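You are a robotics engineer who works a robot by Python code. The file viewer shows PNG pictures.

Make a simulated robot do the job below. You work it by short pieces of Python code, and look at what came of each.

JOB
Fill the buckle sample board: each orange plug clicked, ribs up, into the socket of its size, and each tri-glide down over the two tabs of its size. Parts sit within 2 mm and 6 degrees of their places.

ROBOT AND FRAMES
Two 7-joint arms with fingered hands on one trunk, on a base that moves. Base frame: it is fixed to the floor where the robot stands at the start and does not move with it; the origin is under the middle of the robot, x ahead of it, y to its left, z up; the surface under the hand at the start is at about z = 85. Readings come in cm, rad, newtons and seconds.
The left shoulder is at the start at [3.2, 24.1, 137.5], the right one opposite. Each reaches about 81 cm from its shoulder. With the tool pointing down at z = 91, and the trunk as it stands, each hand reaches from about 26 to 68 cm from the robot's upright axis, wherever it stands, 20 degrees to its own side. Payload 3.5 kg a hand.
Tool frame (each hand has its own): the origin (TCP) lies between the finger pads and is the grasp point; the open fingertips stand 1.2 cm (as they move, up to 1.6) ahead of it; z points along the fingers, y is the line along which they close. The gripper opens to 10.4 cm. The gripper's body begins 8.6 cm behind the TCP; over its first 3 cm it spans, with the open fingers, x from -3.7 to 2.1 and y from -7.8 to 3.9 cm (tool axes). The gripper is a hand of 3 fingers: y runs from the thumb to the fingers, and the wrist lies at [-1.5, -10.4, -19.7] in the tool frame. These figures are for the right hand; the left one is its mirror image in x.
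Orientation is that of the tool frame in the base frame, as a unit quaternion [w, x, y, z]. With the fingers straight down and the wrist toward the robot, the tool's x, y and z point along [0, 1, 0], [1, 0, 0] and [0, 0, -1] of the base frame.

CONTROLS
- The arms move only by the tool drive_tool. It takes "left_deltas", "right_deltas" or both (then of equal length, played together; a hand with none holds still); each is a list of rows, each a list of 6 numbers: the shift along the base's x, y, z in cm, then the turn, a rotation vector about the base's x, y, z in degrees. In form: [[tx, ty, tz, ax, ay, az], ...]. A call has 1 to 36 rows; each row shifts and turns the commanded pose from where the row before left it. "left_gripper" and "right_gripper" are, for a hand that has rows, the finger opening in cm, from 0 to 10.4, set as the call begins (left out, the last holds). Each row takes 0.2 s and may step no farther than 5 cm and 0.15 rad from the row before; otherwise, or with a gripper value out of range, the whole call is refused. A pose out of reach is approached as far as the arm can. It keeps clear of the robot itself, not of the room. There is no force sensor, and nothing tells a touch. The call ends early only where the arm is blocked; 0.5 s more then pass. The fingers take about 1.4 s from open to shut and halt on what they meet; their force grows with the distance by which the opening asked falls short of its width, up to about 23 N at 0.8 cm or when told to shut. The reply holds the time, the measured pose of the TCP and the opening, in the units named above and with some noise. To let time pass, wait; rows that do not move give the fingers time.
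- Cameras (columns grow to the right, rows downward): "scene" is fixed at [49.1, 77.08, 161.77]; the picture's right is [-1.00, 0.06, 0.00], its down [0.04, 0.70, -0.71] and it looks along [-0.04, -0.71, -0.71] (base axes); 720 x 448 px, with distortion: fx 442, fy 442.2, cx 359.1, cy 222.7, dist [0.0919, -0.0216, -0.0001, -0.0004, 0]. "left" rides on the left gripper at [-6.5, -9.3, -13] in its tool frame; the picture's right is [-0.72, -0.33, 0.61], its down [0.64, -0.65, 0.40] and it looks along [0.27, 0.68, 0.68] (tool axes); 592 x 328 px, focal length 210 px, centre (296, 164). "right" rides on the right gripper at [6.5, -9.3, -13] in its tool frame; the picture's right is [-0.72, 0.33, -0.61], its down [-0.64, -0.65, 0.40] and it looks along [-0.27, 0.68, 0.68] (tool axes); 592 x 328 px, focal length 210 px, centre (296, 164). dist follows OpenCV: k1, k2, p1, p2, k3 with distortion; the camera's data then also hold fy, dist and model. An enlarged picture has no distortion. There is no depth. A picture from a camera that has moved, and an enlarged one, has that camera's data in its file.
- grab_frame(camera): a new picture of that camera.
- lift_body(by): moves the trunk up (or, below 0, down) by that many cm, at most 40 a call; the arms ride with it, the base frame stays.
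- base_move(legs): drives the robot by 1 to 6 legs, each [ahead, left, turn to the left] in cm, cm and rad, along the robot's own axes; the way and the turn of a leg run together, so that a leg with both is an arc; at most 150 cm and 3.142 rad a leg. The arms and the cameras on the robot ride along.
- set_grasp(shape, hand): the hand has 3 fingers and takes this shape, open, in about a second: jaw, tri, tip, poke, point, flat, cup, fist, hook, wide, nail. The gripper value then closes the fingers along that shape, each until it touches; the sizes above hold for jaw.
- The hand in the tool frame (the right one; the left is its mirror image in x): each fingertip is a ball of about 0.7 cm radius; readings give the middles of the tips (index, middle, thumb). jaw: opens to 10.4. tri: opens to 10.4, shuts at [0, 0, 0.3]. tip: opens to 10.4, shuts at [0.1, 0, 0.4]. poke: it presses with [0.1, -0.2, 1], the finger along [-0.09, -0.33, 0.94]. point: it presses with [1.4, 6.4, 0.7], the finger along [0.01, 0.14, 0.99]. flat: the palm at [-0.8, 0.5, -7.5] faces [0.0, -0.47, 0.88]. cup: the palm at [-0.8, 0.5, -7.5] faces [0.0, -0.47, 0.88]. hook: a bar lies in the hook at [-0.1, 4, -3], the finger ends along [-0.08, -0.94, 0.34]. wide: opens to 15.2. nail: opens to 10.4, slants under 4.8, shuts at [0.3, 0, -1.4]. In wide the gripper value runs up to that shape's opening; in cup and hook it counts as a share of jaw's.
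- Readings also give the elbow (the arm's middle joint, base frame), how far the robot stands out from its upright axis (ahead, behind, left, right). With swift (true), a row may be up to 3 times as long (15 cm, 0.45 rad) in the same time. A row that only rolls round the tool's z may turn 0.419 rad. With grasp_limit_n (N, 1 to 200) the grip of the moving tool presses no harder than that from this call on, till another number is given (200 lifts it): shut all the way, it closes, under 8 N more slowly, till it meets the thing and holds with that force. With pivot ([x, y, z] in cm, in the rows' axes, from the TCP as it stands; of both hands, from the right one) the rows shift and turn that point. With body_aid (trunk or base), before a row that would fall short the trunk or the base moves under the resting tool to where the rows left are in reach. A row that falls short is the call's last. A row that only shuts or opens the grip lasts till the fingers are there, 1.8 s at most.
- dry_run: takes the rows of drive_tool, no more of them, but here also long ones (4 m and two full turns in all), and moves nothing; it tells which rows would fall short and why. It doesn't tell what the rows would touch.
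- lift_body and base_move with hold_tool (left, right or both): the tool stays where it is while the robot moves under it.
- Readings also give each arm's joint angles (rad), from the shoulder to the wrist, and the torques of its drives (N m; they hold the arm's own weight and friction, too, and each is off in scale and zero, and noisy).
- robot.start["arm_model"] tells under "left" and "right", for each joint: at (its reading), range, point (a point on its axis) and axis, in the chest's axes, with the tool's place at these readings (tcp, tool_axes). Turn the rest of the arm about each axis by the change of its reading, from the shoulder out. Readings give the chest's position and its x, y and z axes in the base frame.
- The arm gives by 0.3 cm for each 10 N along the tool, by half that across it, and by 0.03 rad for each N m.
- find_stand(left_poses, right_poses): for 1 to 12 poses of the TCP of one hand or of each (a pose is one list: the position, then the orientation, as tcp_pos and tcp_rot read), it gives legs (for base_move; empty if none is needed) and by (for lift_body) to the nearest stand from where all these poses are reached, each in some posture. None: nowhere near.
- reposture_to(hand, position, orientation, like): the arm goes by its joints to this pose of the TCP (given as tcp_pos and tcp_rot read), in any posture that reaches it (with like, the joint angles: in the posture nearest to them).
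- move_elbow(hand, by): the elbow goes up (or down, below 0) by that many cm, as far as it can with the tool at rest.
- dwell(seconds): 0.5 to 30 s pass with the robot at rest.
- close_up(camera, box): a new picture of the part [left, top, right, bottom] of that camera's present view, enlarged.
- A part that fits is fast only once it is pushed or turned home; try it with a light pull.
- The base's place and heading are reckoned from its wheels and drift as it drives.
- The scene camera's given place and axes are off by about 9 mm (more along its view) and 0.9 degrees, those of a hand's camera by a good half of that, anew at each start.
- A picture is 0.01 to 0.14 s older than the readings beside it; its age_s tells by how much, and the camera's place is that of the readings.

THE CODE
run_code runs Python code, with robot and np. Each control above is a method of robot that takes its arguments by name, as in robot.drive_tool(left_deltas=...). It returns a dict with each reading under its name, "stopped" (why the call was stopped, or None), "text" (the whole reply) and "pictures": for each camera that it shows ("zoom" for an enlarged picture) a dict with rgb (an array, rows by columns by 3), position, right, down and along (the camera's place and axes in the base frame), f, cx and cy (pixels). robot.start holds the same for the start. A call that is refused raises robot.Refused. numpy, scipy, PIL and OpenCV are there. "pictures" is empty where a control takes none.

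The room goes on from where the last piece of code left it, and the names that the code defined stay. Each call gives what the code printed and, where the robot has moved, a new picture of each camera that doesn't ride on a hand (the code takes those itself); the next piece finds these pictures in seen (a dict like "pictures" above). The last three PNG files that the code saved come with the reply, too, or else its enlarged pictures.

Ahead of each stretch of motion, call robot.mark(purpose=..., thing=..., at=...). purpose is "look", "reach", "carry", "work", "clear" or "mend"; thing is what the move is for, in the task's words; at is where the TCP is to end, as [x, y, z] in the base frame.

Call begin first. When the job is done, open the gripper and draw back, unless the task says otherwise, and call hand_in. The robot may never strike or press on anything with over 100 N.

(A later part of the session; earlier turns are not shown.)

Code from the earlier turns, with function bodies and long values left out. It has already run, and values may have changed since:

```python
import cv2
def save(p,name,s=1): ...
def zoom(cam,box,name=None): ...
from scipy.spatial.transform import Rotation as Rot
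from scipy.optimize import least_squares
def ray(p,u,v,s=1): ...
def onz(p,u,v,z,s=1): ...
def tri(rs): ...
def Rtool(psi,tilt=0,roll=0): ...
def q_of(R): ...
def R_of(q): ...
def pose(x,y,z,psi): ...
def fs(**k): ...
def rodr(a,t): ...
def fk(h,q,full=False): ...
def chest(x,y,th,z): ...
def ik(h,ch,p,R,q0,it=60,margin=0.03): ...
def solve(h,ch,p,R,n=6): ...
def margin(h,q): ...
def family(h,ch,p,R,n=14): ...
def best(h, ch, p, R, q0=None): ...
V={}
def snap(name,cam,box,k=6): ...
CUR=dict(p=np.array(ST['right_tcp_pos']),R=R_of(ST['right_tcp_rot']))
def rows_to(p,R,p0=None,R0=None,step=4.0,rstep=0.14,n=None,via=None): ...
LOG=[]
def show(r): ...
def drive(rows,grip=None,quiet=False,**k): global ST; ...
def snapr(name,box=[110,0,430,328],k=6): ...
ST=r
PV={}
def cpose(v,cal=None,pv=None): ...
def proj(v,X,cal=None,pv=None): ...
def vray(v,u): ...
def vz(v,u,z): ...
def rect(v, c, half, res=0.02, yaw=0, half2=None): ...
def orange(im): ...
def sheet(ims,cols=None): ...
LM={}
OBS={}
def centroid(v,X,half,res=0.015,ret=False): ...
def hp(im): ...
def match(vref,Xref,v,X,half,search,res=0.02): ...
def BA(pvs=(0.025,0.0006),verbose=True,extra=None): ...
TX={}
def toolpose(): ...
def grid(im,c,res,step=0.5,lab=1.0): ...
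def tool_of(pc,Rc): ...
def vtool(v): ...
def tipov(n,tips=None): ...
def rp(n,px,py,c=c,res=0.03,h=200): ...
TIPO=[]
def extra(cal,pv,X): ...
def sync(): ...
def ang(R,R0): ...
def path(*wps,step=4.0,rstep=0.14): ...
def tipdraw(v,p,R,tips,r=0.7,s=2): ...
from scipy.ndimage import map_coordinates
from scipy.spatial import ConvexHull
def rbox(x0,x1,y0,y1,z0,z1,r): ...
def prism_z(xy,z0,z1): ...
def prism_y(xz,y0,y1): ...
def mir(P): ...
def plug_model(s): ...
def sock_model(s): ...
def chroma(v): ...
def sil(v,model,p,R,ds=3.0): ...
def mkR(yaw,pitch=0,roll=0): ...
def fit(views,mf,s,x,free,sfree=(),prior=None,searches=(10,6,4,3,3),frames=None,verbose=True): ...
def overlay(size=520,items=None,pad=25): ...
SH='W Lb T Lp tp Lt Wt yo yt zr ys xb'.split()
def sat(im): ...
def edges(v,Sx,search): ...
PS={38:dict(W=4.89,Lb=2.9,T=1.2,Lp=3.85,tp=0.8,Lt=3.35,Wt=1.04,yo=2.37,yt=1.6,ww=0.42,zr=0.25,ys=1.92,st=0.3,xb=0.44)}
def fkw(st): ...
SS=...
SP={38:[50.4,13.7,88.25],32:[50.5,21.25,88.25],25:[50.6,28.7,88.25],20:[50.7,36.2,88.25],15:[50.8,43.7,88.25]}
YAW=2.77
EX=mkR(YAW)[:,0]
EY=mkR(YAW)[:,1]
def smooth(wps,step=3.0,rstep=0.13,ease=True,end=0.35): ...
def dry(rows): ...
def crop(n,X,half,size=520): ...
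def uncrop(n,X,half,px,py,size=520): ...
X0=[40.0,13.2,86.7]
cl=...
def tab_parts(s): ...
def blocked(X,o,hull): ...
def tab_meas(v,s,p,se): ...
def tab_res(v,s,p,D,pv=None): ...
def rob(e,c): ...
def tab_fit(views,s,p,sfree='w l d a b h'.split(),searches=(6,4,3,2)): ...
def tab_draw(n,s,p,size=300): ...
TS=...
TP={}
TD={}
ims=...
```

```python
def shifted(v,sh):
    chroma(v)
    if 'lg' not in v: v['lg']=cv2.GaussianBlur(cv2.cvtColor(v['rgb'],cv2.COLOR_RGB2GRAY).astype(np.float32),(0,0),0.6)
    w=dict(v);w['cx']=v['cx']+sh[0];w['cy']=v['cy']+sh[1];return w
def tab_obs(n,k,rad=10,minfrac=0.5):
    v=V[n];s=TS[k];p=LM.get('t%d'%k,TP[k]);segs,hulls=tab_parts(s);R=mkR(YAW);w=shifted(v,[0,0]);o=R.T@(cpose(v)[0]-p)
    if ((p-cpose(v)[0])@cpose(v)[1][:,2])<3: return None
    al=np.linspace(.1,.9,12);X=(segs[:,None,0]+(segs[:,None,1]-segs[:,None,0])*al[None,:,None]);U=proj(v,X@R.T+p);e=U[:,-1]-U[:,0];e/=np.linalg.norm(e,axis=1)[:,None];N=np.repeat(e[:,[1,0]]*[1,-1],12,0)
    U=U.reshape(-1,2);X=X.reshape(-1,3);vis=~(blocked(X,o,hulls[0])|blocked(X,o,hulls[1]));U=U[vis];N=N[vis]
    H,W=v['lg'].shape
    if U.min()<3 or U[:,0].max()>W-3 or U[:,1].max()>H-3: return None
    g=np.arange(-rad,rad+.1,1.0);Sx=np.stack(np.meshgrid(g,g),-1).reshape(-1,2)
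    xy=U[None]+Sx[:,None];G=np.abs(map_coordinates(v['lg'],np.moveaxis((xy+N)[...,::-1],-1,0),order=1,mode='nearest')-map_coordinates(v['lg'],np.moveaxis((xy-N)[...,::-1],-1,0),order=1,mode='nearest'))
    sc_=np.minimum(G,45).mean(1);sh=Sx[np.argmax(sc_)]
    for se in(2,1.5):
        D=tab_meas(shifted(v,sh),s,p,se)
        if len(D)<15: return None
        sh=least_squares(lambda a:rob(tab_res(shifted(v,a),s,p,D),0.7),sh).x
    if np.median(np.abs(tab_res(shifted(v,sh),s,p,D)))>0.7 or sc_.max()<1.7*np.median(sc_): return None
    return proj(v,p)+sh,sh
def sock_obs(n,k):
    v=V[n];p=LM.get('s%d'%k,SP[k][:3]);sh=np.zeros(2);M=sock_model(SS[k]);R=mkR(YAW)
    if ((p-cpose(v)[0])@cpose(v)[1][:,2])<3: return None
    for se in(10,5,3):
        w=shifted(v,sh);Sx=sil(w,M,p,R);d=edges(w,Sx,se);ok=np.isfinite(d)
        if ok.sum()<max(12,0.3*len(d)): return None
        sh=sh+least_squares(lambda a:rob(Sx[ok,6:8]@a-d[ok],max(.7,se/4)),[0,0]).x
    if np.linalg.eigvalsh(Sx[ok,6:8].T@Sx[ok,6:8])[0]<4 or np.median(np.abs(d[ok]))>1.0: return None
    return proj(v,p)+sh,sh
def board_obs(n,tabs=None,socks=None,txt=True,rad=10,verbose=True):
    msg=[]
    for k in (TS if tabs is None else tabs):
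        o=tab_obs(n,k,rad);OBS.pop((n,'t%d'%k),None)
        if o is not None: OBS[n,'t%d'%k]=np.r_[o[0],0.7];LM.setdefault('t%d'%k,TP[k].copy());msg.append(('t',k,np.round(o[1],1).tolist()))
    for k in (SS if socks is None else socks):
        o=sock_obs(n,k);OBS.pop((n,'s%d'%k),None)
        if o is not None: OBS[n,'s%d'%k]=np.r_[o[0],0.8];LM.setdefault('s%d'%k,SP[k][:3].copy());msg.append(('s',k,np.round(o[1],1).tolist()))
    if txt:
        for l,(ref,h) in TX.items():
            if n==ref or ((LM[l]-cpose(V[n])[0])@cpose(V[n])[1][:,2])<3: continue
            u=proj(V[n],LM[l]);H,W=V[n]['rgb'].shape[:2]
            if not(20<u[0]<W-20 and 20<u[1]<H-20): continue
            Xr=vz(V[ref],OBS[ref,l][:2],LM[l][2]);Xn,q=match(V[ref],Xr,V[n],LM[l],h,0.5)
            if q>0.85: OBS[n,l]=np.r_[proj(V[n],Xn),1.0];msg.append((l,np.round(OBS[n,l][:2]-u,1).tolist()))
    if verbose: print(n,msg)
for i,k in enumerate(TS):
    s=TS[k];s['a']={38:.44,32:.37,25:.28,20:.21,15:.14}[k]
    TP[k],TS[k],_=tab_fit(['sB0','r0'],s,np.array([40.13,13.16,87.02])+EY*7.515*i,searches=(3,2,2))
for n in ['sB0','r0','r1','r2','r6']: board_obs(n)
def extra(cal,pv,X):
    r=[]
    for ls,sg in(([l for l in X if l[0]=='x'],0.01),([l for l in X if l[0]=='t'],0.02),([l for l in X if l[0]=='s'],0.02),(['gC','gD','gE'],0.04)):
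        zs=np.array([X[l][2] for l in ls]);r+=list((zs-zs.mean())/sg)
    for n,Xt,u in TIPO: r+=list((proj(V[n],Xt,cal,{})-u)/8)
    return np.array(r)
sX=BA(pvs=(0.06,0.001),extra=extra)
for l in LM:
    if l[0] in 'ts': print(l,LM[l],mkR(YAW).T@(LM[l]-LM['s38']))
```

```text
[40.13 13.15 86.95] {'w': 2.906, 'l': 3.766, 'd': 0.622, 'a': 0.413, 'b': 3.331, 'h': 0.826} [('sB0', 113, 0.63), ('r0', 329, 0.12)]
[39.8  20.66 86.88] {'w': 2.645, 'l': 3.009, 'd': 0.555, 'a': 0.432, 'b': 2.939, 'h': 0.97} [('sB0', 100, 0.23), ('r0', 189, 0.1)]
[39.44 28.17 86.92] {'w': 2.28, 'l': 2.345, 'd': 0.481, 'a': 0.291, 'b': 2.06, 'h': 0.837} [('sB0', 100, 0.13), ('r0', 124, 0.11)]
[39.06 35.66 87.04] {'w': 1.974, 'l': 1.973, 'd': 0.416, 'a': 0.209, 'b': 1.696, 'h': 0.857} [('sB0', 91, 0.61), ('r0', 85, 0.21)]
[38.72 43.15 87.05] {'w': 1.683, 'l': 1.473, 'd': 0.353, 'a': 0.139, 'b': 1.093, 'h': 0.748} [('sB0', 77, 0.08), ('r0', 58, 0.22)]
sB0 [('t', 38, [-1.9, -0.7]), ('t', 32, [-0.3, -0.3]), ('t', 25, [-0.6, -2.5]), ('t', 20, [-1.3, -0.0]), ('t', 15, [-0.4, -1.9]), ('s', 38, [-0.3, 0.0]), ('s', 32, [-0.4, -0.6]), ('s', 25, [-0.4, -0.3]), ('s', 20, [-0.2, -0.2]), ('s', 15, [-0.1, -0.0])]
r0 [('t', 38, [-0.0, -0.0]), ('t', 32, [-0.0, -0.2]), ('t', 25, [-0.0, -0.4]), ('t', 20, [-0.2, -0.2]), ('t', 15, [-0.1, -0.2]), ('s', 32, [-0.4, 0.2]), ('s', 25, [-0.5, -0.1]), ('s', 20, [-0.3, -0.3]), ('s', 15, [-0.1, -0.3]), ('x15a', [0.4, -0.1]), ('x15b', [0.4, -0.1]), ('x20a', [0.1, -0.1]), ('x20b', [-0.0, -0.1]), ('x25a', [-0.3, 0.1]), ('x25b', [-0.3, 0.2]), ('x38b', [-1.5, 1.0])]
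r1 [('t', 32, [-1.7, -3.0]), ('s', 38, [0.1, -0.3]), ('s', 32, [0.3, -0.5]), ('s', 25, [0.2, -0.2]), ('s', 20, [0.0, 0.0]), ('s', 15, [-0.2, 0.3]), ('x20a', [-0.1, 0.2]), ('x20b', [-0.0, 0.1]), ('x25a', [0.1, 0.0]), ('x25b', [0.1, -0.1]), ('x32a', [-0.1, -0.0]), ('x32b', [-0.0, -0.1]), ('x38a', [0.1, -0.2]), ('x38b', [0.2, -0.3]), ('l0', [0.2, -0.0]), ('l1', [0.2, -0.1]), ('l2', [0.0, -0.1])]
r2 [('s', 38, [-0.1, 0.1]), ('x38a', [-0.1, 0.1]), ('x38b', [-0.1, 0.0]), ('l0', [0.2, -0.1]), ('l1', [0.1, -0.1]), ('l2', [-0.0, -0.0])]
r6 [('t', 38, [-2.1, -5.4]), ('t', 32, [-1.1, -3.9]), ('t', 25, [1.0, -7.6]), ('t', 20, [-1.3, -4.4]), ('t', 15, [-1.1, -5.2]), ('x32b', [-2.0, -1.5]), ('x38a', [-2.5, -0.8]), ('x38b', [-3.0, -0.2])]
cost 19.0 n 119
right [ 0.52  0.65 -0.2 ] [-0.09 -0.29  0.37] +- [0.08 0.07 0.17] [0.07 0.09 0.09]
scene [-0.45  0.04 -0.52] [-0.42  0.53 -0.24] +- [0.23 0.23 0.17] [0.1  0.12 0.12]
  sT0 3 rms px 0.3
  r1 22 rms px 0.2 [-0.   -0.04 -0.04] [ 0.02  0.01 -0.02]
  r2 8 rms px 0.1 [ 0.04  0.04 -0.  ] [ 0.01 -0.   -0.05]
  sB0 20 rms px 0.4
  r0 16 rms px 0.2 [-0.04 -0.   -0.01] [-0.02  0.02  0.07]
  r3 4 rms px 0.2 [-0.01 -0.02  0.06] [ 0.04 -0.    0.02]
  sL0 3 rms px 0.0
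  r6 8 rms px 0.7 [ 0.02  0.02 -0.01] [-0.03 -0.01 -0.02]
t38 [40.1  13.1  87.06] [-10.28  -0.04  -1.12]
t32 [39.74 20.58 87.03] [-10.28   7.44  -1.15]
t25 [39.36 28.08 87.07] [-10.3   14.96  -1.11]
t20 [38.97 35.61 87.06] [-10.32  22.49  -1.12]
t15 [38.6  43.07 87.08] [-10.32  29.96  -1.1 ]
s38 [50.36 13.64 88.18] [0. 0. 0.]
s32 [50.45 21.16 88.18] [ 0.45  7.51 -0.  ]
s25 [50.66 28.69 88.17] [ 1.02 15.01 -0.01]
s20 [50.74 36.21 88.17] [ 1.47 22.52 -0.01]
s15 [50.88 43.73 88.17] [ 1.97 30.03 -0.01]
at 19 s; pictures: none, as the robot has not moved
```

```python
def bpt(a,b,z): return LM['s38']+mkR(YAW)@np.array([a,b,0])+[0,0,z-LM['s38'][2]]
for i,k in enumerate(TS):
    s=TS[k];s.update(l=k/10-0.04,b=k/10-0.36,h={38:.87,32:.86,25:.84,20:.83,15:.81}[k],a={38:.44,32:.37,25:.28,20:.21,15:.14}[k])
    TP[k],TS[k],_=tab_fit(['sB0','r0','r6'],s,bpt(-10.3,7.51*i-0.02,87.06),searches=(2,2,1.5));LM['t%d'%k]=TP[k].copy()
for n in ['sB0','r0','r1','r6']: board_obs(n,rad=3,txt=False)
sX=BA(pvs=(0.06,0.001),extra=extra,verbose=False)
for l in LM:
    if l[0] in 't': print(l,LM[l],mkR(YAW).T@(LM[l]-LM['s38']))
save(sheet([tab_draw(n,TS[k],LM['t%d'%k]) for n in ['sB0','r0','r6'] for k in TS],5),'a.png')
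PS[38]=dict(W=4.95,Lb=2.85,T=1.15,Lp=3.95,tp=0.8,Lt=3.42,Wt=1.04,yo=2.4,yt=1.6,ww=0.42,zr=0.25,ys=1.95,st=0.3,xb=0.455)
x,PS[38]=fit(['sT0','r1','r2','r3'],plug_model,PS[38],[79.2,-4.42,85.85,1,0,0],[0,1,2,3],SH,searches=(8,5,3,3))
x,_=fit(['s3','r6'],plug_model,PS[38],[45.3,13.5,88.35,2.8,0,0],[0,1,2,3,4,5],searches=(14,10,6,4,3,3))
save(sheet(overlay(750)),'b.png')
```

```text
[40.1  13.1  87.05] {'w': 2.902, 'l': 3.78, 'd': 0.619, 'a': 0.411, 'b': 3.57, 'h': 0.839} [('sB0', 112, 0.92), ('r0', 241, 0.11), ('r6', 300, 0.17)]
[39.72 20.62 87.05] {'w': 2.615, 'l': 3.148, 'd': 0.557, 'a': 0.357, 'b': 2.908, 'h': 0.855} [('sB0', 82, 0.63), ('r0', 170, 0.1), ('r6', 150, 0.11)]
[39.35 28.12 87.05] {'w': 2.28, 'l': 2.457, 'd': 0.479, 'a': 0.294, 'b': 2.182, 'h': 0.86} [('sB0', 103, 0.13), ('r0', 118, 0.16), ('r6', 97, 0.18)]
[38.98 35.61 87.06] {'w': 1.991, 'l': 1.959, 'd': 0.42, 'a': 0.217, 'b': 1.682, 'h': 0.861} [('sB0', 77, 0.18), ('r0', 87, 0.13), ('r6', 69, 0.2)]
[38.61 43.11 87.05] {'w': 1.664, 'l': 1.469, 'd': 0.352, 'a': 0.139, 'b': 1.194, 'h': 0.863} [('sB0', 83, 0.1), ('r0', 55, 0.13), ('r6', 34, 0.49)]
sB0 [('t', 38, [0.5, -0.3]), ('t', 32, [-1.0, -1.4]), ('t', 25, [-0.0, -0.2]), ('t', 20, [-0.1, -0.1]), ('t', 15, [-0.1, -0.1]), ('s', 38, [-0.2, -0.2]), ('s', 32, [-0.1, -0.1]), ('s', 25, [-0.1, -0.0]), ('s', 20, [-0.1, 0.1]), ('s', 15, [0.0, 0.2])]
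r0 [('t', 25, [-0.0, -0.3]), ('t', 20, [0.0, -0.1]), ('t', 15, [-0.0, -0.1]), ('s', 32, [-0.2, -0.1]), ('s', 25, [-0.2, -0.2]), ('s', 20, [-0.2, -0.2]), ('s', 15, [-0.0, -0.1])]
r1 [('s', 38, [0.2, -0.4]), ('s', 32, [0.2, -0.0]), ('s', 25, [0.1, 0.1]), ('s', 20, [0.1, 0.2]), ('s', 15, [-0.1, 0.3])]
r6 [('t', 25, [-0.2, 0.5]), ('t', 20, [-0.1, 0.1]), ('t', 15, [0.0, -0.5])]
t38 [40.1  13.1  87.05] [-10.27  -0.07  -1.11]
t32 [39.72 20.62 87.05] [-10.28   7.46  -1.12]
t25 [39.36 28.14 87.04] [-10.28  14.99  -1.13]
t20 [38.97 35.63 87.05] [-10.3   22.49  -1.12]
t15 [38.6  43.12 87.05] [-10.31  29.99  -1.12]
x [79.324 -4.393 85.792  0.548  0.     0.   ] sd [0.015 0.006 0.012 0.108] {'W': 4.996, 'Lb': 2.811, 'T': 1.07, 'Lp': 3.962, 'tp': 0.707, 'Lt': 3.41, 'Wt': 1.068, 'yo': 2.447, 'yt': 1.62, 'zr': 0.282, 'ys': 1.998, 'xb': 0.437} [('sT0', 193, 0.82), ('r1', 225, 0.43), ('r2', 216, 0.53), ('r3', 289, 0.56)]
x [45.214 13.5   88.354  0.858  3.931 -0.47 ] sd [0.005 0.008 0.009 0.121 0.281 0.183] {} [('s3', 151, 0.81), ('r6', 204, 0.19)]
at 19 s; pictures: a.png, b.png
```

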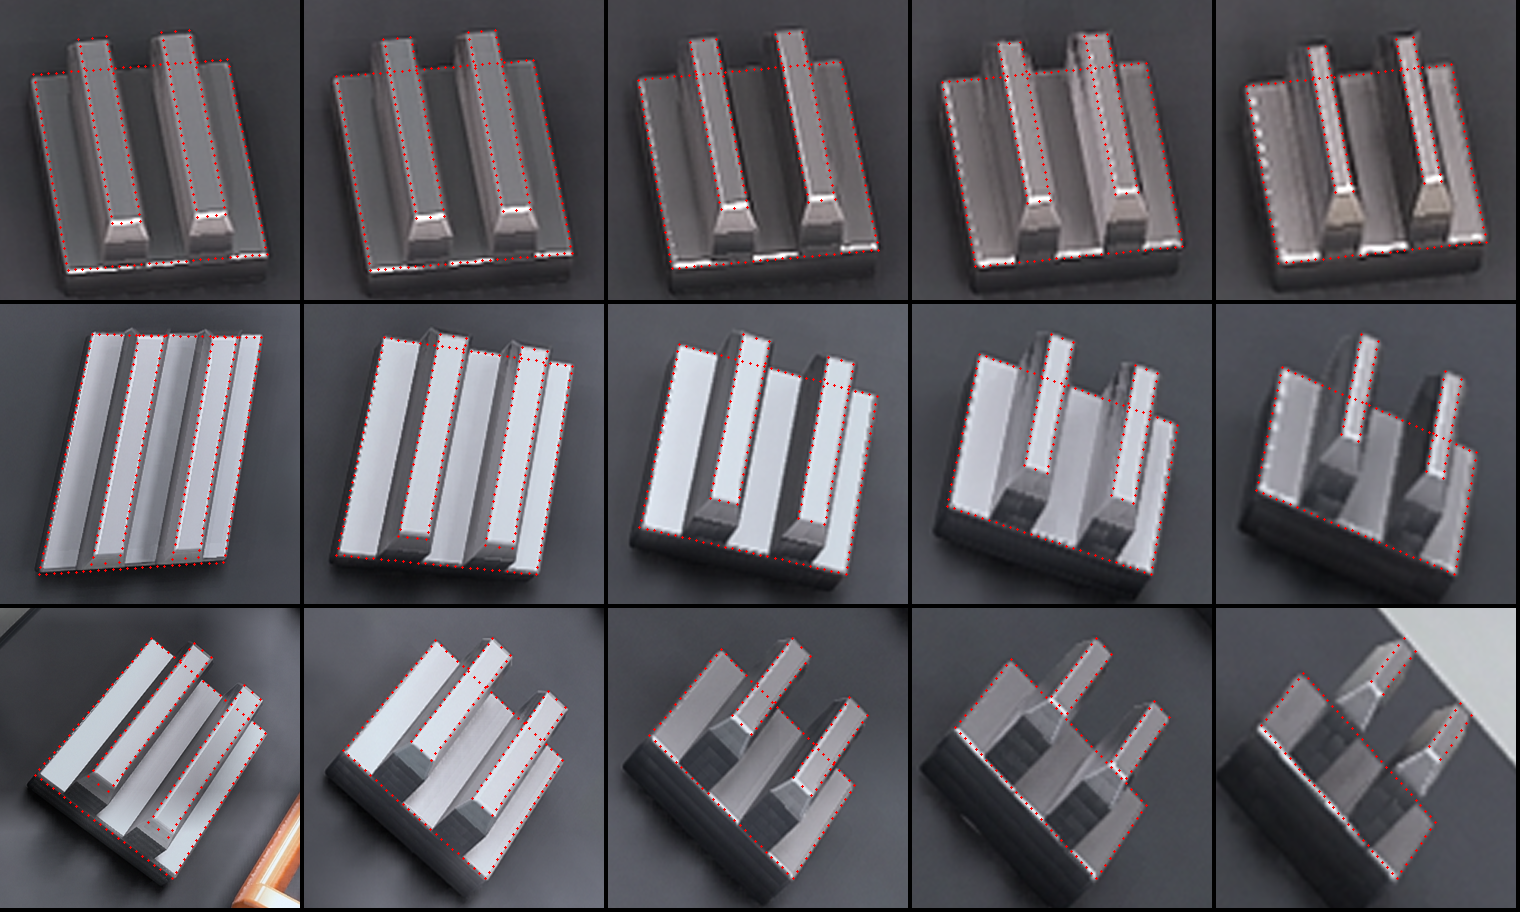

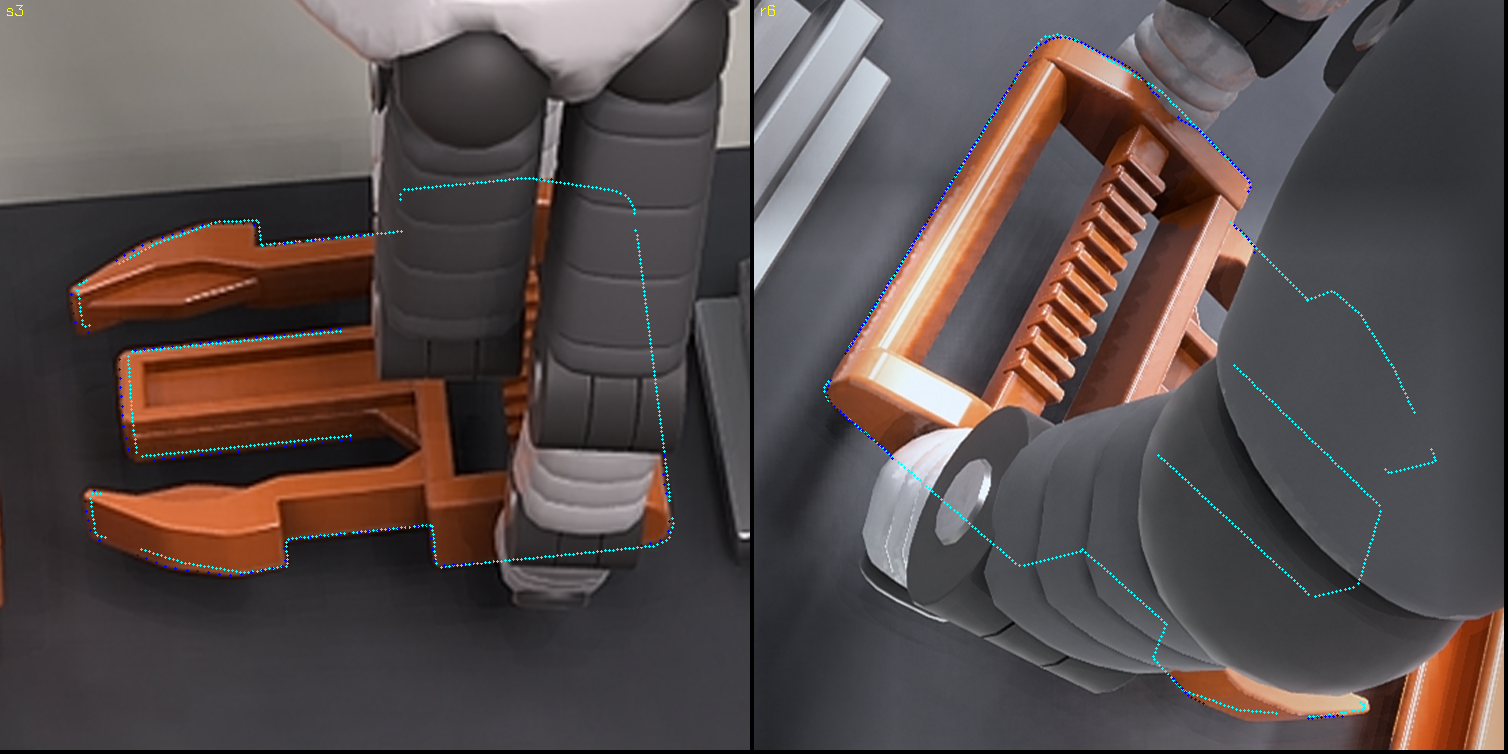

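```python
def plug_model(s):
    W,Lb,T,Lp,tp,Lt,Wt,yo,yt,ww=[s[k] for k in 'W Lb T Lp tp Lt Wt yo yt ww'.split()];h=T/2;w=W/2;zr=s['zr']*h;tt=s.get('tt',0.9)
    wall=prism_y([(0,-h*.92),(0,h*.92),(-.04,h),(-s.get('xs',.55)*Lb,h),(-.92*Lb,zr),(-.975*Lb,zr-.12*T),(-Lb,(zr-h)/2),(-.975*Lb,-h*.82),(-.92*Lb,-h),(-.04,-h)],w-ww,w)
    wall[:,1]-=np.where((wall[:,1]>w-.01)&(np.abs(wall[:,2])>h*.95),0.03,0);wall=np.vstack([wall,prism_y([(-.03,-h*.9),(-.03,h*.9),(-.53*Lb,h*.9),(-.92*Lb,-h*.9)],w-ww,w)])
    rear=prism_y([(-.87*Lb,zr-.05*T),(-.93*Lb,zr-.04*T),(-.975*Lb,zr-.14*T),(-Lb,(zr-h)/2),(-.975*Lb,-h*.82),(-.92*Lb,-h),(-.83*Lb,-h),(-.8*Lb,(zr-h)/2)],-w+ww,w-ww)
    front=rbox(-.13*Lb,0,-w+ww,w-ww,-h*.8,h*.8,0.04);lad=rbox(-.53*Lb,-.33*Lb,-w+ww,w-ww,-h*.5,h*.6,0.04)
    ys=s['ys'];st=s['st'];xb=s['xb']*Lp;Lq=Lp-xb
    stem=prism_z([(0,ys),(xb,ys),(xb,ys-st),(0,ys-st)],-tp/2,tp/2)
    barb=prism_z([(xb,ys-st),(xb,yo-.02*w),(xb+.22*Lq,yo),(xb+.5*Lq,yo-s.get('b1',.2)*(yo-yt)),(xb+.75*Lq,yo-s.get('b2',.55)*(yo-yt)),(Lp,yt+.02),(Lp,yt-.02),(xb+.4*Lq,ys-st)],-tp/2,tp/2)
    barb[:,2]*=np.interp(barb[:,0],[xb+.22*Lq,Lp],[1,tt])
    ton=rbox(0,Lt,-Wt/2,Wt/2,-tp/2,tp/2,0.03)
    return [(wall,lambda X:np.abs(X[:,1])>w-ww*0.3),(mir(wall),lambda X:np.abs(X[:,1])>w-ww*0.3),(rear,lambda X:X[:,0]<-.9*Lb),(front,None),(lad,None),(stem,lambda X:np.abs(X[:,1])>ys-st*.3),(mir(stem),lambda X:np.abs(X[:,1])>ys-st*.3),
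      (barb,lambda X:(np.abs(X[:,1])>ys-st*.3)|(X[:,0]>.97*Lp)),(mir(barb),lambda X:(np.abs(X[:,1])>ys-st*.3)|(X[:,0]>.97*Lp)),(ton,lambda X:X[:,0]>.25*Lt),(rbox(-.9*Lb,0,-w+.1,w-.1,-h*.9,-h*.1,0.02),None)]
def mfit(groups,mf,s,sfree=(),searches=(6,4,3,3),sprior=0.15,verbose=True,vshift=0.0):
    """groups: list of [views, x, free]; per view an edge bias (and a small shift) is fitted, too"""
    s=dict(s);s00=dict(s);xs=[np.array(g[1],float) for g in groups];vs=[(gi,n) for gi,g in enumerate(groups) for n in g[0]];bias=np.zeros((len(vs),3))
    def un(a):
        i=0;out=[]
        for g,x in zip(groups,xs): x=x.copy();x[g[2]]=a[i:i+len(g[2])];i+=len(g[2]);out.append(x)
        ss=dict(s);ss.update(zip(sfree,a[i:]));return out,ss,a[i+len(sfree):].reshape(-1,3)
    for se in searches:
        D=[];M=mf(s)
        for gi,n in vs:
            v=V[n];Sx=sil(v,M,xs[gi][:3],mkR(*xs[gi][3:]));d=edges(v,Sx,se);ok=np.isfinite(d);Sx=Sx[ok];D.append((n,Sx,Sx[:,4:6]+d[ok,None]*Sx[:,6:8]))
        def f(a,raw=False):
            xx,ss,bb=un(a);M=mf(ss);off=np.cumsum([0]+[len(P) for P,_ in M]);PP=np.vstack([P for P,_ in M]);r=[]
            for (gi,_),(n,Sx,U),b in zip(vs,D,bb):
                Q=proj(V[n],PP@mkR(*xx[gi][3:]).T+xx[gi][:3])+b[1:];k=Sx[:,0].astype(int);A=Q[off[k]+Sx[:,1].astype(int)];B=Q[off[k]+Sx[:,2].astype(int)]
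                r.append(((A+(B-A)*Sx[:,3:4]-U)*Sx[:,6:8]).sum(1)+b[0])
            if raw: return r
            e=np.concatenate([rob(q*(1.5 if V[n]['cam']=='scene' else 1),max(0.7,se/4)) for q,(gi,n) in zip(r,vs)])/2
            pri=[(ss[k]-s00[k])/(sprior*abs(s00[k])+0.01) for k in sfree]
            for g,x in zip(groups,xx):
                if len(g)>3: pri+=[(x[i]-g[1][i])/sg for i,sg in g[3].items()]
            return np.r_[e,pri,bb[:,0]/0.5,bb[:,1:].ravel()/(vshift+0.02)]
        a0=np.concatenate([x[g[2]] for g,x in zip(groups,xs)]+[[s[k] for k in sfree],bias.ravel()])
        sol=least_squares(f,a0,x_scale='jac',max_nfev=12);res=f(sol.x,True);xs,s,bias=un(sol.x)
    sd=np.sqrt(np.diag(np.linalg.pinv(sol.jac.T@sol.jac)));i=0
    if verbose:
        for g,x in zip(groups,xs): print(g[0],np.array2string(x,precision=3),'sd',np.array2string(sd[i:i+len(g[2])],precision=3));i+=len(g[2])
        if sfree: print({k:round(float(s[k]),3) for k in sfree})
        print([(n,len(r),round(float(np.median(np.abs(r))),2),np.round(b,1).tolist()) for (n,_,_),r,b in zip(D,res,bias) if len(r)])
    fit.last=([n for _,n in vs],mf(s),{n:(xs[gi][:3],mkR(*xs[gi][3:])) for gi,n in vs},D)
    return xs,s
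PS[38].update(tt=0.9,xs=0.55,b1=0.2,b2=0.55);SH='W Lb T Lp tp Lt Wt yo yt zr ys xb tt xs b1 b2'.split()
ALL=[0,1,2,3,4,5]
xs,PS[38]=mfit([[['sT0','r1','r2','r3'],[79.32,-4.39,85.8,0.55,0,0],ALL],[['s3','r6'],x,ALL]],plug_model,PS[38],SH,vshift=1.0)
save(sheet(overlay(520),3),'a.png')
```

```text
['sT0', 'r1', 'r2', 'r3'] [79.278 -4.423 85.835  1.183  2.579  0.029] sd [0.021 0.018 0.033 0.086 0.164 0.241]
['s3', 'r6'] [45.216 13.494 88.344  0.991  4.28  -0.264] sd [0.021 0.021 0.028 0.105 0.245 0.262]
{'W': 4.972, 'Lb': 2.795, 'T': 1.166, 'Lp': 4.015, 'tp': 0.789, 'Lt': 3.486, 'Wt': 1.092, 'yo': 2.415, 'yt': 1.604, 'zr': 0.282, 'ys': 1.971, 'xb': 0.448, 'tt': 0.969, 'xs': 0.631, 'b1': 0.16, 'b2': 0.511}
[('sT0', 180, 0.12, [-0.2, -0.1, -0.0]), ('r1', 231, 0.2, [0.0, 0.0, -0.2]), ('r2', 221, 0.13, [0.0, -0.7, 0.3]), ('r3', 307, 0.1, [0.2, 0.4, -0.1]), ('s3', 153, 0.08, [0.0, -0.6, 0.1]), ('r6', 223, 0.17, [0.2, -0.2, -0.1])]
at 19 s; pictures: a.png
```

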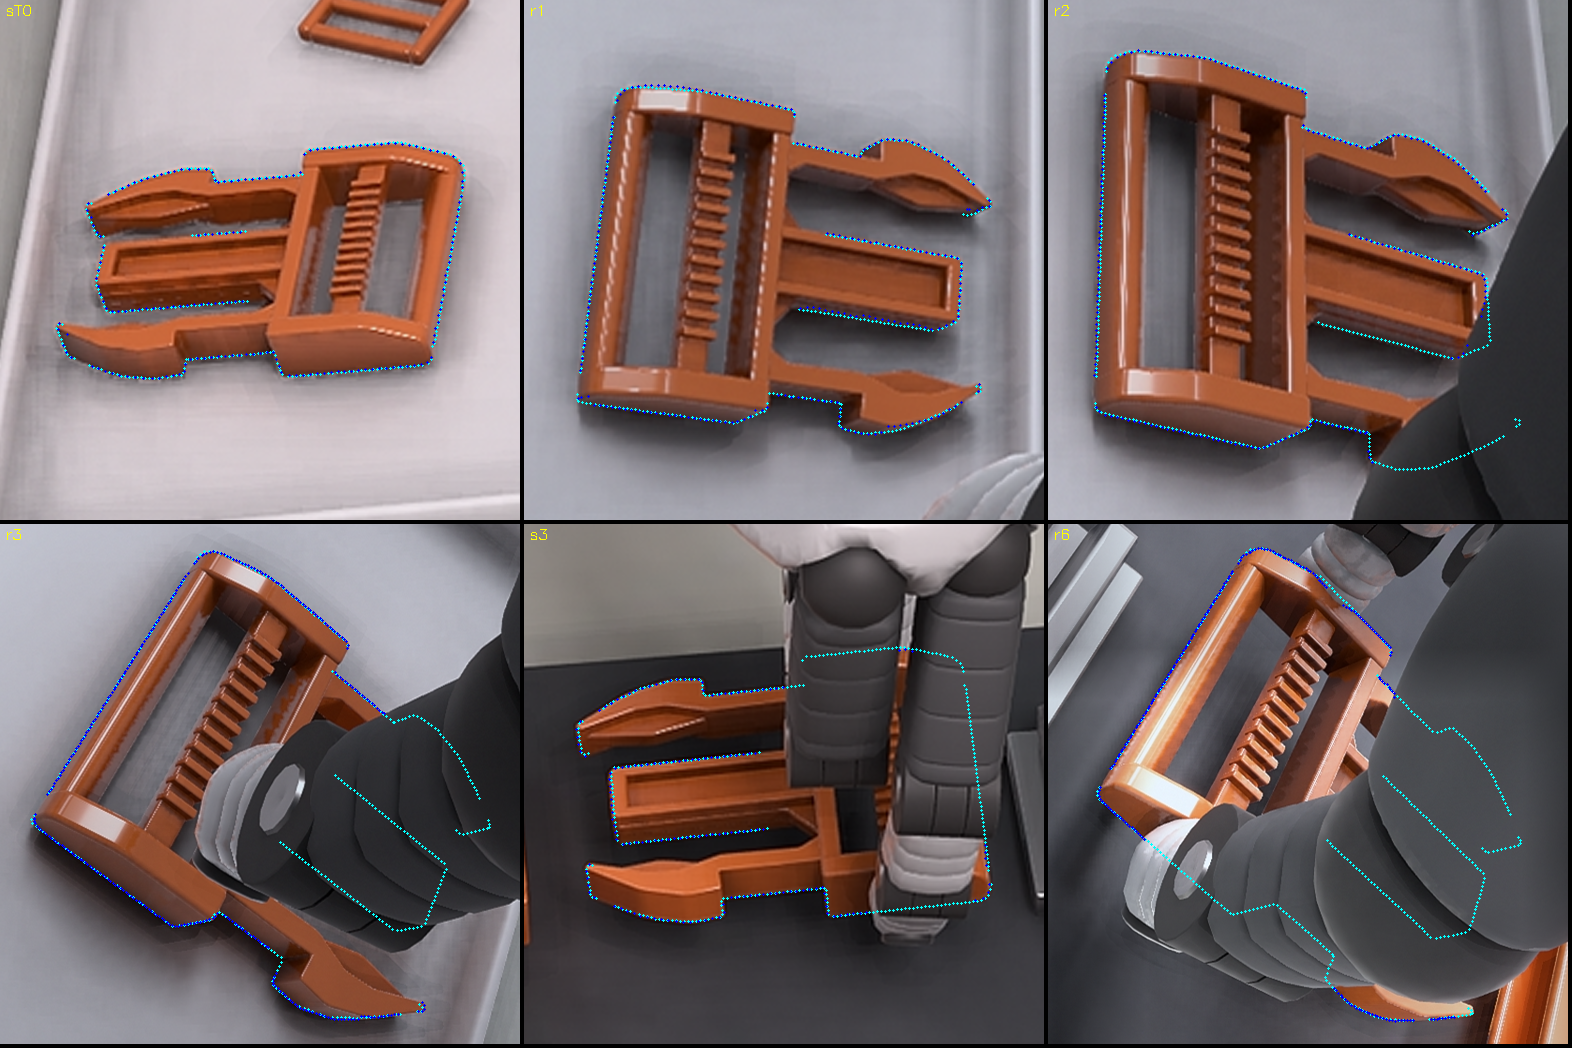

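```python
def corr_rows(x,pt,Rt,n=None,step=1.0,rstep=0.06):
    """rows that take the held part from pose x to (pt,Rt)"""
    p,R=toolpose();dR=Rt@mkR(*x[3:]).T;pn=np.array(pt)+dR@(p-x[:3]);d=pn-p;rv=Rot.from_matrix(dR).as_rotvec()
    n=n or max(1,int(np.ceil(max(np.linalg.norm(d)/step,np.linalg.norm(rv)/rstep))))
    return [[float(a) for a in np.r_[d/n,np.degrees(rv)/n]] for _ in range(n)]
def rel(k,x):
    R=mkR(YAW);o=R.T@(x[:3]-LM['s%d'%k]);t=R.T@(x[:3]+mkR(*x[3:])@[PS[k]['Lp'],0,0]-LM['s%d'%k])
    print('plug face',np.round(o,3),'tips',np.round(t,3),'yaw/pitch/roll',np.round(x[3:]-[YAW,0,0],2));return o,t
def refine(n,rad=9):
    """pose of one hand view from the fixed marks"""
    PV.pop(n,None);board_obs(n,rad=rad,verbose=False)
    for it in range(2):
        ls=[k[1] for k in OBS if k[0]==n and k[1] in LM];X=np.array([LM[l] for l in ls]);U=np.array([OBS[n,l] for l in ls])
        if not ls: print('no marks');return
        p0=V[n]['p']
        def f(e): return np.r_[rob(((proj(V[n],X,pv={n:e})-U[:,:2])/U[:,2:]).ravel(),1.0),e[:3]/0.06,e[3:]/0.001]
        PV[n]=least_squares(f,np.zeros(6),x_scale=[.06]*3+[.001]*3).x
        if it==0: board_obs(n,rad=6,verbose=False)
    print(n,'PV',PV[n][:3],np.degrees(PV[n][3:]),{l:np.round(r,1).tolist() for l,r in zip(ls,proj(V[n],X)-U[:,:2])})
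NV=[10]
def look(X,hbox=[190,40,400,320],sw=(60,38)):
    NV[0]+=1;a='r%d'%NV[0];b='s%d'%NV[0];snapr(a,hbox);u=proj(V['sB0'],X);u=(u-[V['sB0']['cx'],V['sB0']['cy']])/V['sB0']['f'];u=u*(1+0.0919*(u@u))*442+[359.1,222.7]
    snap(b,'scene',[u[0]-sw[0],u[1]-sw[1],u[0]+sw[0],u[1]+sw[1]]);return a,b
x=xs[1];rel(38,x)
pt=LM['s38']-EX*(PS[38]['Lp']+0.22);rows=corr_rows(x,pt,mkR(YAW));print(np.array(rows))
robot.mark(purpose='carry',thing='38 mm plug',at=[float(a) for a in CUR['p']+np.sum(rows,0)[:3]])
drive(rows)
a,b=look(pt);refine(a)
xs,_=mfit([[[b,a],np.r_[pt,YAW,0,0],ALL]],plug_model,PS[38],searches=(10,6,4,3),vshift=0.2);x=xs[0];rel(38,x)
save(sheet(overlay(750,pad=50)),'a.png')
```

```text
plug face [-5.13  0.07  0.18] tips [-1.13 -0.05 -0.12] yaw/pitch/roll [-1.78  4.28 -0.26]
[[ 0.43 -0.04 -0.14  0.2  -2.13  0.88]
 [ 0.43 -0.04 -0.14  0.2  -2.13  0.88]]
t 19.4 stopped None tcp [44.83, 12.97, 88.73] cmd [45.12 12.98 88.63] rot err [-0.14 -0.2  -0.37]
 open 4.19 tip [[0.08, 3.1, 0.45], [-0.9, -0.16, -5.83], [0.19, -2.76, 0.37]] q [-0.061, 0.667, -0.056, 2.468, 0.621, -1.422, 0.047] elbow [48.1, -22.73, 97.39] chest [9.4, -5.37, 121.57]
 tau [4.2, 6.34, 2.35, 4.3, -0.1, 0.55, 0.09]
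r11 PV [ 0.02 -0.01 -0.02] [0.1  0.06 0.  ] {'x32b': [-0.5, -0.0], 'x38a': [-0.6, 0.0], 'x38b': [-0.6, -0.1], 't38': [0.0, 0.6], 't32': [0.1, 0.1], 't25': [0.1, 0.0], 't20': [0.9, -0.7], 't15': [1.0, -0.7]}
['s11', 'r11'] [46.163 13.492 88.103  2.866  0.274 -0.216] sd [0.007 0.007 0.009 0.105 0.204 0.241]
[('s11', 152, 0.09, [0.0, 0.1, 0.0]), ('r11', 212, 0.12, [0.0, 0.0, 0.0])]
plug face [-4.19  0.03 -0.06] tips [-0.18  0.04 -0.08] yaw/pitch/roll [ 0.1   0.27 -0.22]
at 19 s; pictures: scene, a.png
```

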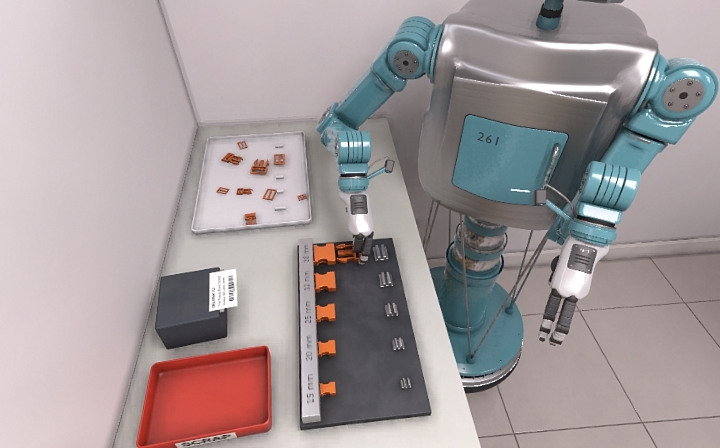

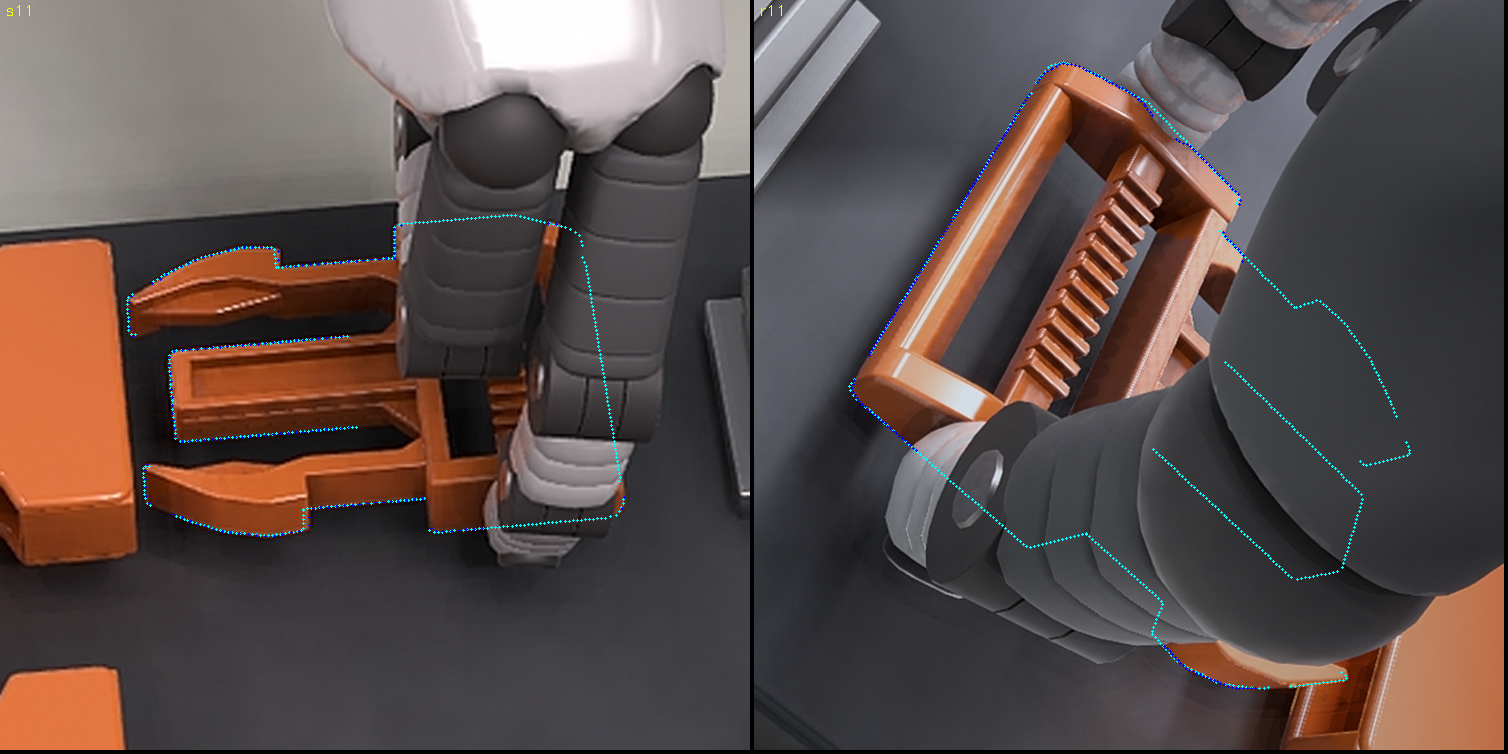

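```python
def fw(d,y=0,z=0): return list(EX*d+EY*y+np.array([0,0,z]))+[0,0,0]
robot.mark(purpose='work',thing='38 mm plug',at=[float(a) for a in CUR['p']+EX*4.2])
drive([fw(0.08,-0.04,0.08),fw(0.25),fw(0.4),fw(0.45)])
pt=LM['s38']-EX*3.0
a,b=look(pt);refine(a)
xs,_=mfit([[[b,a],np.r_[pt,YAW,0,0],ALL]],plug_model,PS[38],searches=(10,6,4,3),vshift=0.2);x=xs[0];rel(38,x)
save(sheet(overlay(750,pad=50)),'a.png')
```

```text
t 20.6 stopped None tcp [45.81, 12.99, 88.86] cmd [46.3  12.99 88.71] rot err [-0.03 -0.19 -0.37]
 open 4.2 tip [[0.08, 3.1, 0.45], [-0.9, -0.16, -5.83], [0.26, -2.77, 0.33]] q [-0.065, 0.686, -0.023, 2.443, 0.663, -1.4, 0.026] elbow [48.74, -23.24, 97.35] chest [9.36, -5.38, 121.58]
 tau [5.14, 7.39, 3.36, 3.4, -0.6, 0.25, 0.04]
r12 PV [ 0.05  0.07 -0.03] [ 0.04  0.01 -0.01] {'x38a': [-0.3, -0.0], 'x38b': [-0.3, -0.2], 't38': [0.3, 0.7], 't32': [-1.1, -0.9], 't25': [0.7, -0.1], 't20': [-0.2, 0.9], 't15': [0.8, -0.2]}
['s12', 'r12'] [47.174 13.495 88.108  2.155  0.225  0.242] sd [0.008 0.009 0.009 0.142 0.295 0.281]
[('s12', 111, 0.19, [-0.1, 0.0, -0.0]), ('r12', 186, 0.16, [-0.2, -0.0, 0.0])]
plug face [-3.18 -0.02 -0.06] tips [ 0.83 -0.06 -0.07] yaw/pitch/roll [-0.61  0.22  0.24]
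at 21 s; pictures: scene, a.png
```

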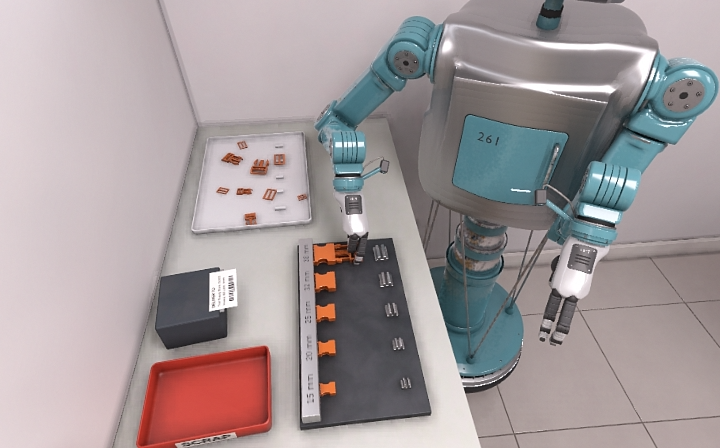

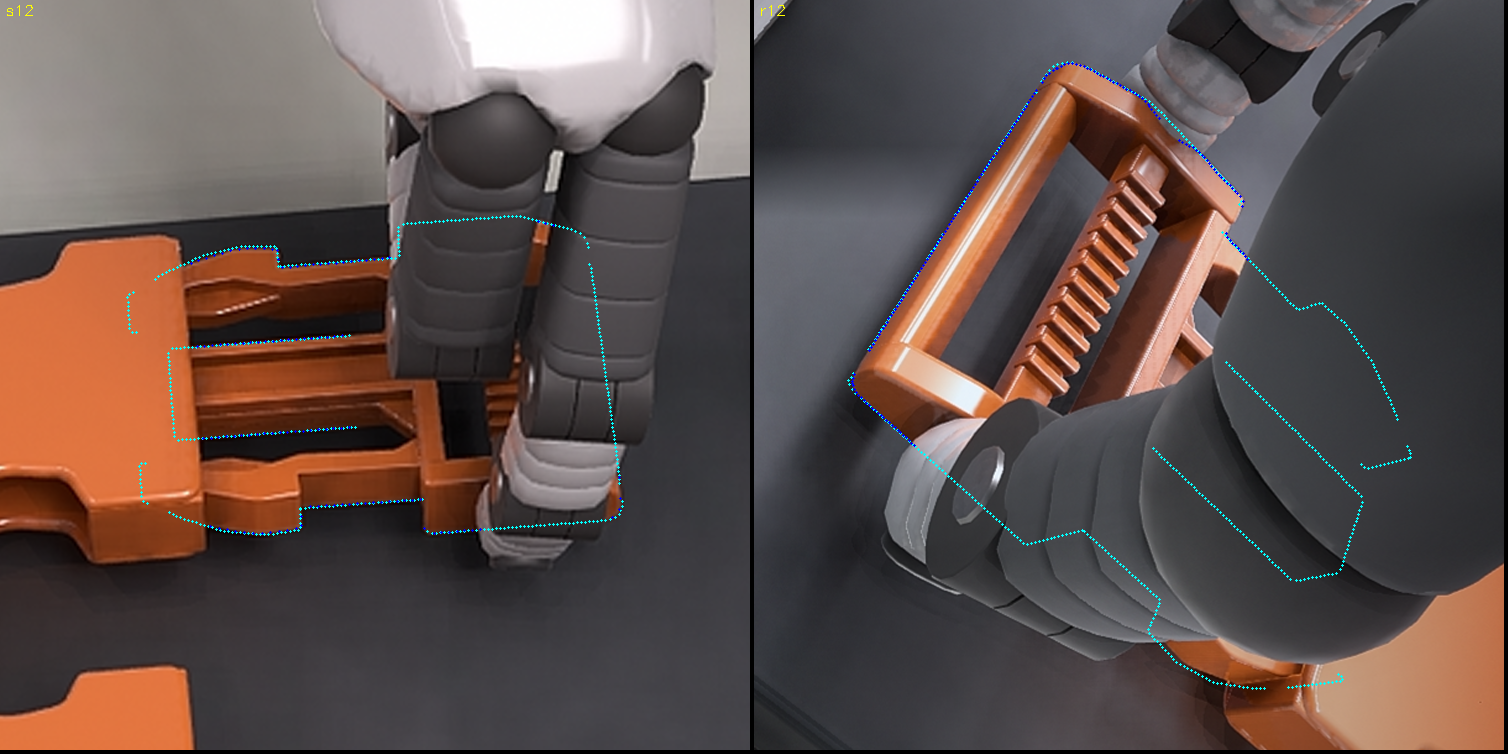

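```python
def force(st,st0):
    p,R,P,A=fk('right',st['right_joint angles'],True);Rc=np.array(st['chest axes']).T;J=Rc@np.cross(A,p-P).T/100
    dt=np.array(st['right_joint torques'])-np.array(st0['right_joint torques']);w=np.array([.5,.5,.7,.7,2,2,2]);return np.linalg.lstsq(J.T*w[:,None],dt*w,rcond=None)[0]
ST0=LOG[-2][0]
drive([fw(0.5,0.02,0.02)]+[fw(0.55)]*4+[fw(0.4),fw(0.2)]);print('force',force(ST,ST0))
pt=LM['s38']-EX*0.3
a,b=look(pt);refine(a)
xs,_=mfit([[[b,a],np.r_[pt,YAW,0,0],ALL]],plug_model,PS[38],searches=(14,10,6,4,3),vshift=0.2);x=xs[0];rel(38,x)
save(sheet(overlay(750,pad=50)),'a.png')
```

```text
t 22.3 stopped None tcp [49.03, 13.11, 88.86] cmd [49.59 13.17 88.73] rot err [-0.05  0.15 -0.25]
 open 4.25 tip [[0.08, 3.1, 0.45], [-0.9, -0.16, -5.83], [0.21, -2.72, 0.34]] q [-0.066, 0.721, 0.063, 2.361, 0.77, -1.356, -0.054] elbow [49.75, -23.2, 98.54] chest [9.39, -5.23, 121.58]
 tau [5.48, 9.68, 5.28, 2.06, -1.35, -0.15, -0.13]
force [ 7.14 -4.22  2.09]
r13 PV [ 0.1  -0.01  0.06] [ 0.04 -0.04  0.  ] {'x38b': [0.3, 0.2], 't32': [-0.1, 1.2], 't25': [0.4, -0.0], 's20': [-0.0, -0.2], 's15': [-0.0, -1.1]}
['s13', 'r13'] [50.274 13.648 88.15   2.731  0.101 -0.353] sd [0.008 0.01  0.011 0.119 0.279 0.273]
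[('s13', 46, 0.25, [-0.1, -0.1, 0.0]), ('r13', 193, 0.13, [0.4, -0.0, -0.0])]
plug face [-0.08 -0.01 -0.01] tips [ 3.94 -0.02 -0.02] yaw/pitch/roll [-0.04  0.1  -0.35]
at 22 s; pictures: scene, a.png
```

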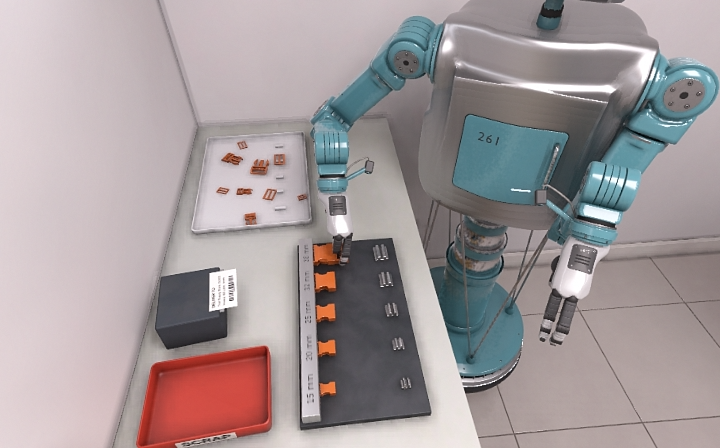

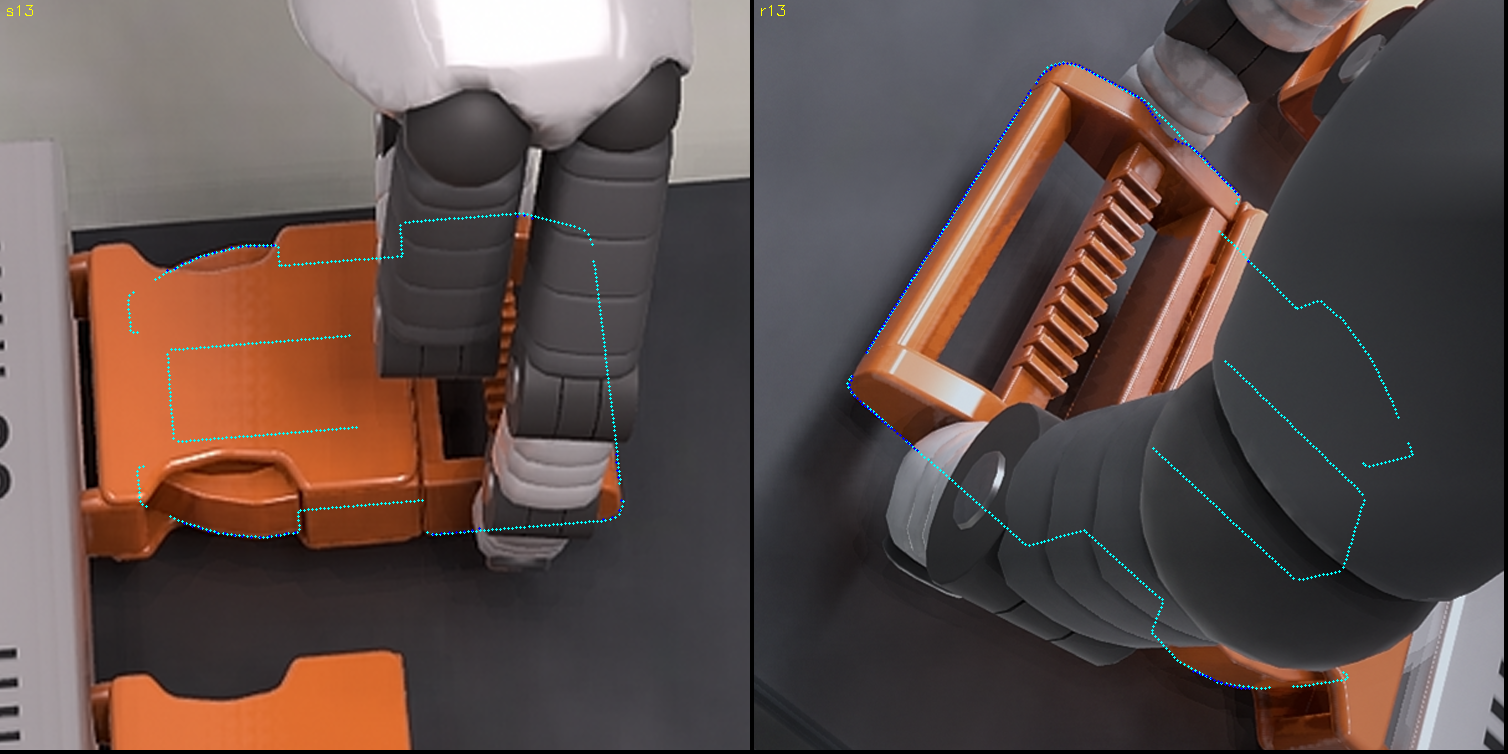

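```python
drive([fw(-0.3),fw(-0.3)]);print('force',force(ST,ST0))
a,b=look(pt);refine(a)
xs,_=mfit([[[b,a],x,ALL]],plug_model,PS[38],searches=(14,10,6,4,3),vshift=0.2);x=xs[0];rel(38,x)
save(sheet(overlay(750,pad=50)),'a.png')
```

```text
t 23.0 stopped None tcp [48.81, 13.19, 88.89] cmd [48.99 13.14 88.73] rot err [ 0.08 -0.19 -0.25]
 open 4.22 tip [[0.08, 3.1, 0.45], [-0.9, -0.16, -5.83], [0.07, -2.73, 0.31]] q [-0.063, 0.717, 0.051, 2.372, 0.75, -1.365, -0.042] elbow [49.6, -23.17, 98.45] chest [9.37, -5.27, 121.64]
 tau [5.5, 6.59, 2.73, 4.86, 0.22, 0.45, 0.13]
force [-0.84 -2.16  3.55]
r14 PV [-0.01 -0.01 -0.04] [0.03 0.01 0.  ] {'x38b': [-2.5, -0.1], 't32': [-0.2, 1.0], 't25': [0.9, -0.2], 's20': [-0.2, 0.2], 's15': [0.3, -0.8]}
['s14', 'r14'] [50.284 13.652 88.162  2.804  0.28  -0.322] sd [0.008 0.01  0.011 0.119 0.277 0.273]
[('s14', 43, 0.15, [-0.0, -0.0, 0.0]), ('r14', 187, 0.15, [0.3, -0.0, -0.0])]
plug face [-0.07 -0.01 -0.  ] tips [ 3.95 -0.01 -0.02] yaw/pitch/roll [ 0.03  0.28 -0.32]
at 23 s; pictures: scene, a.png
```

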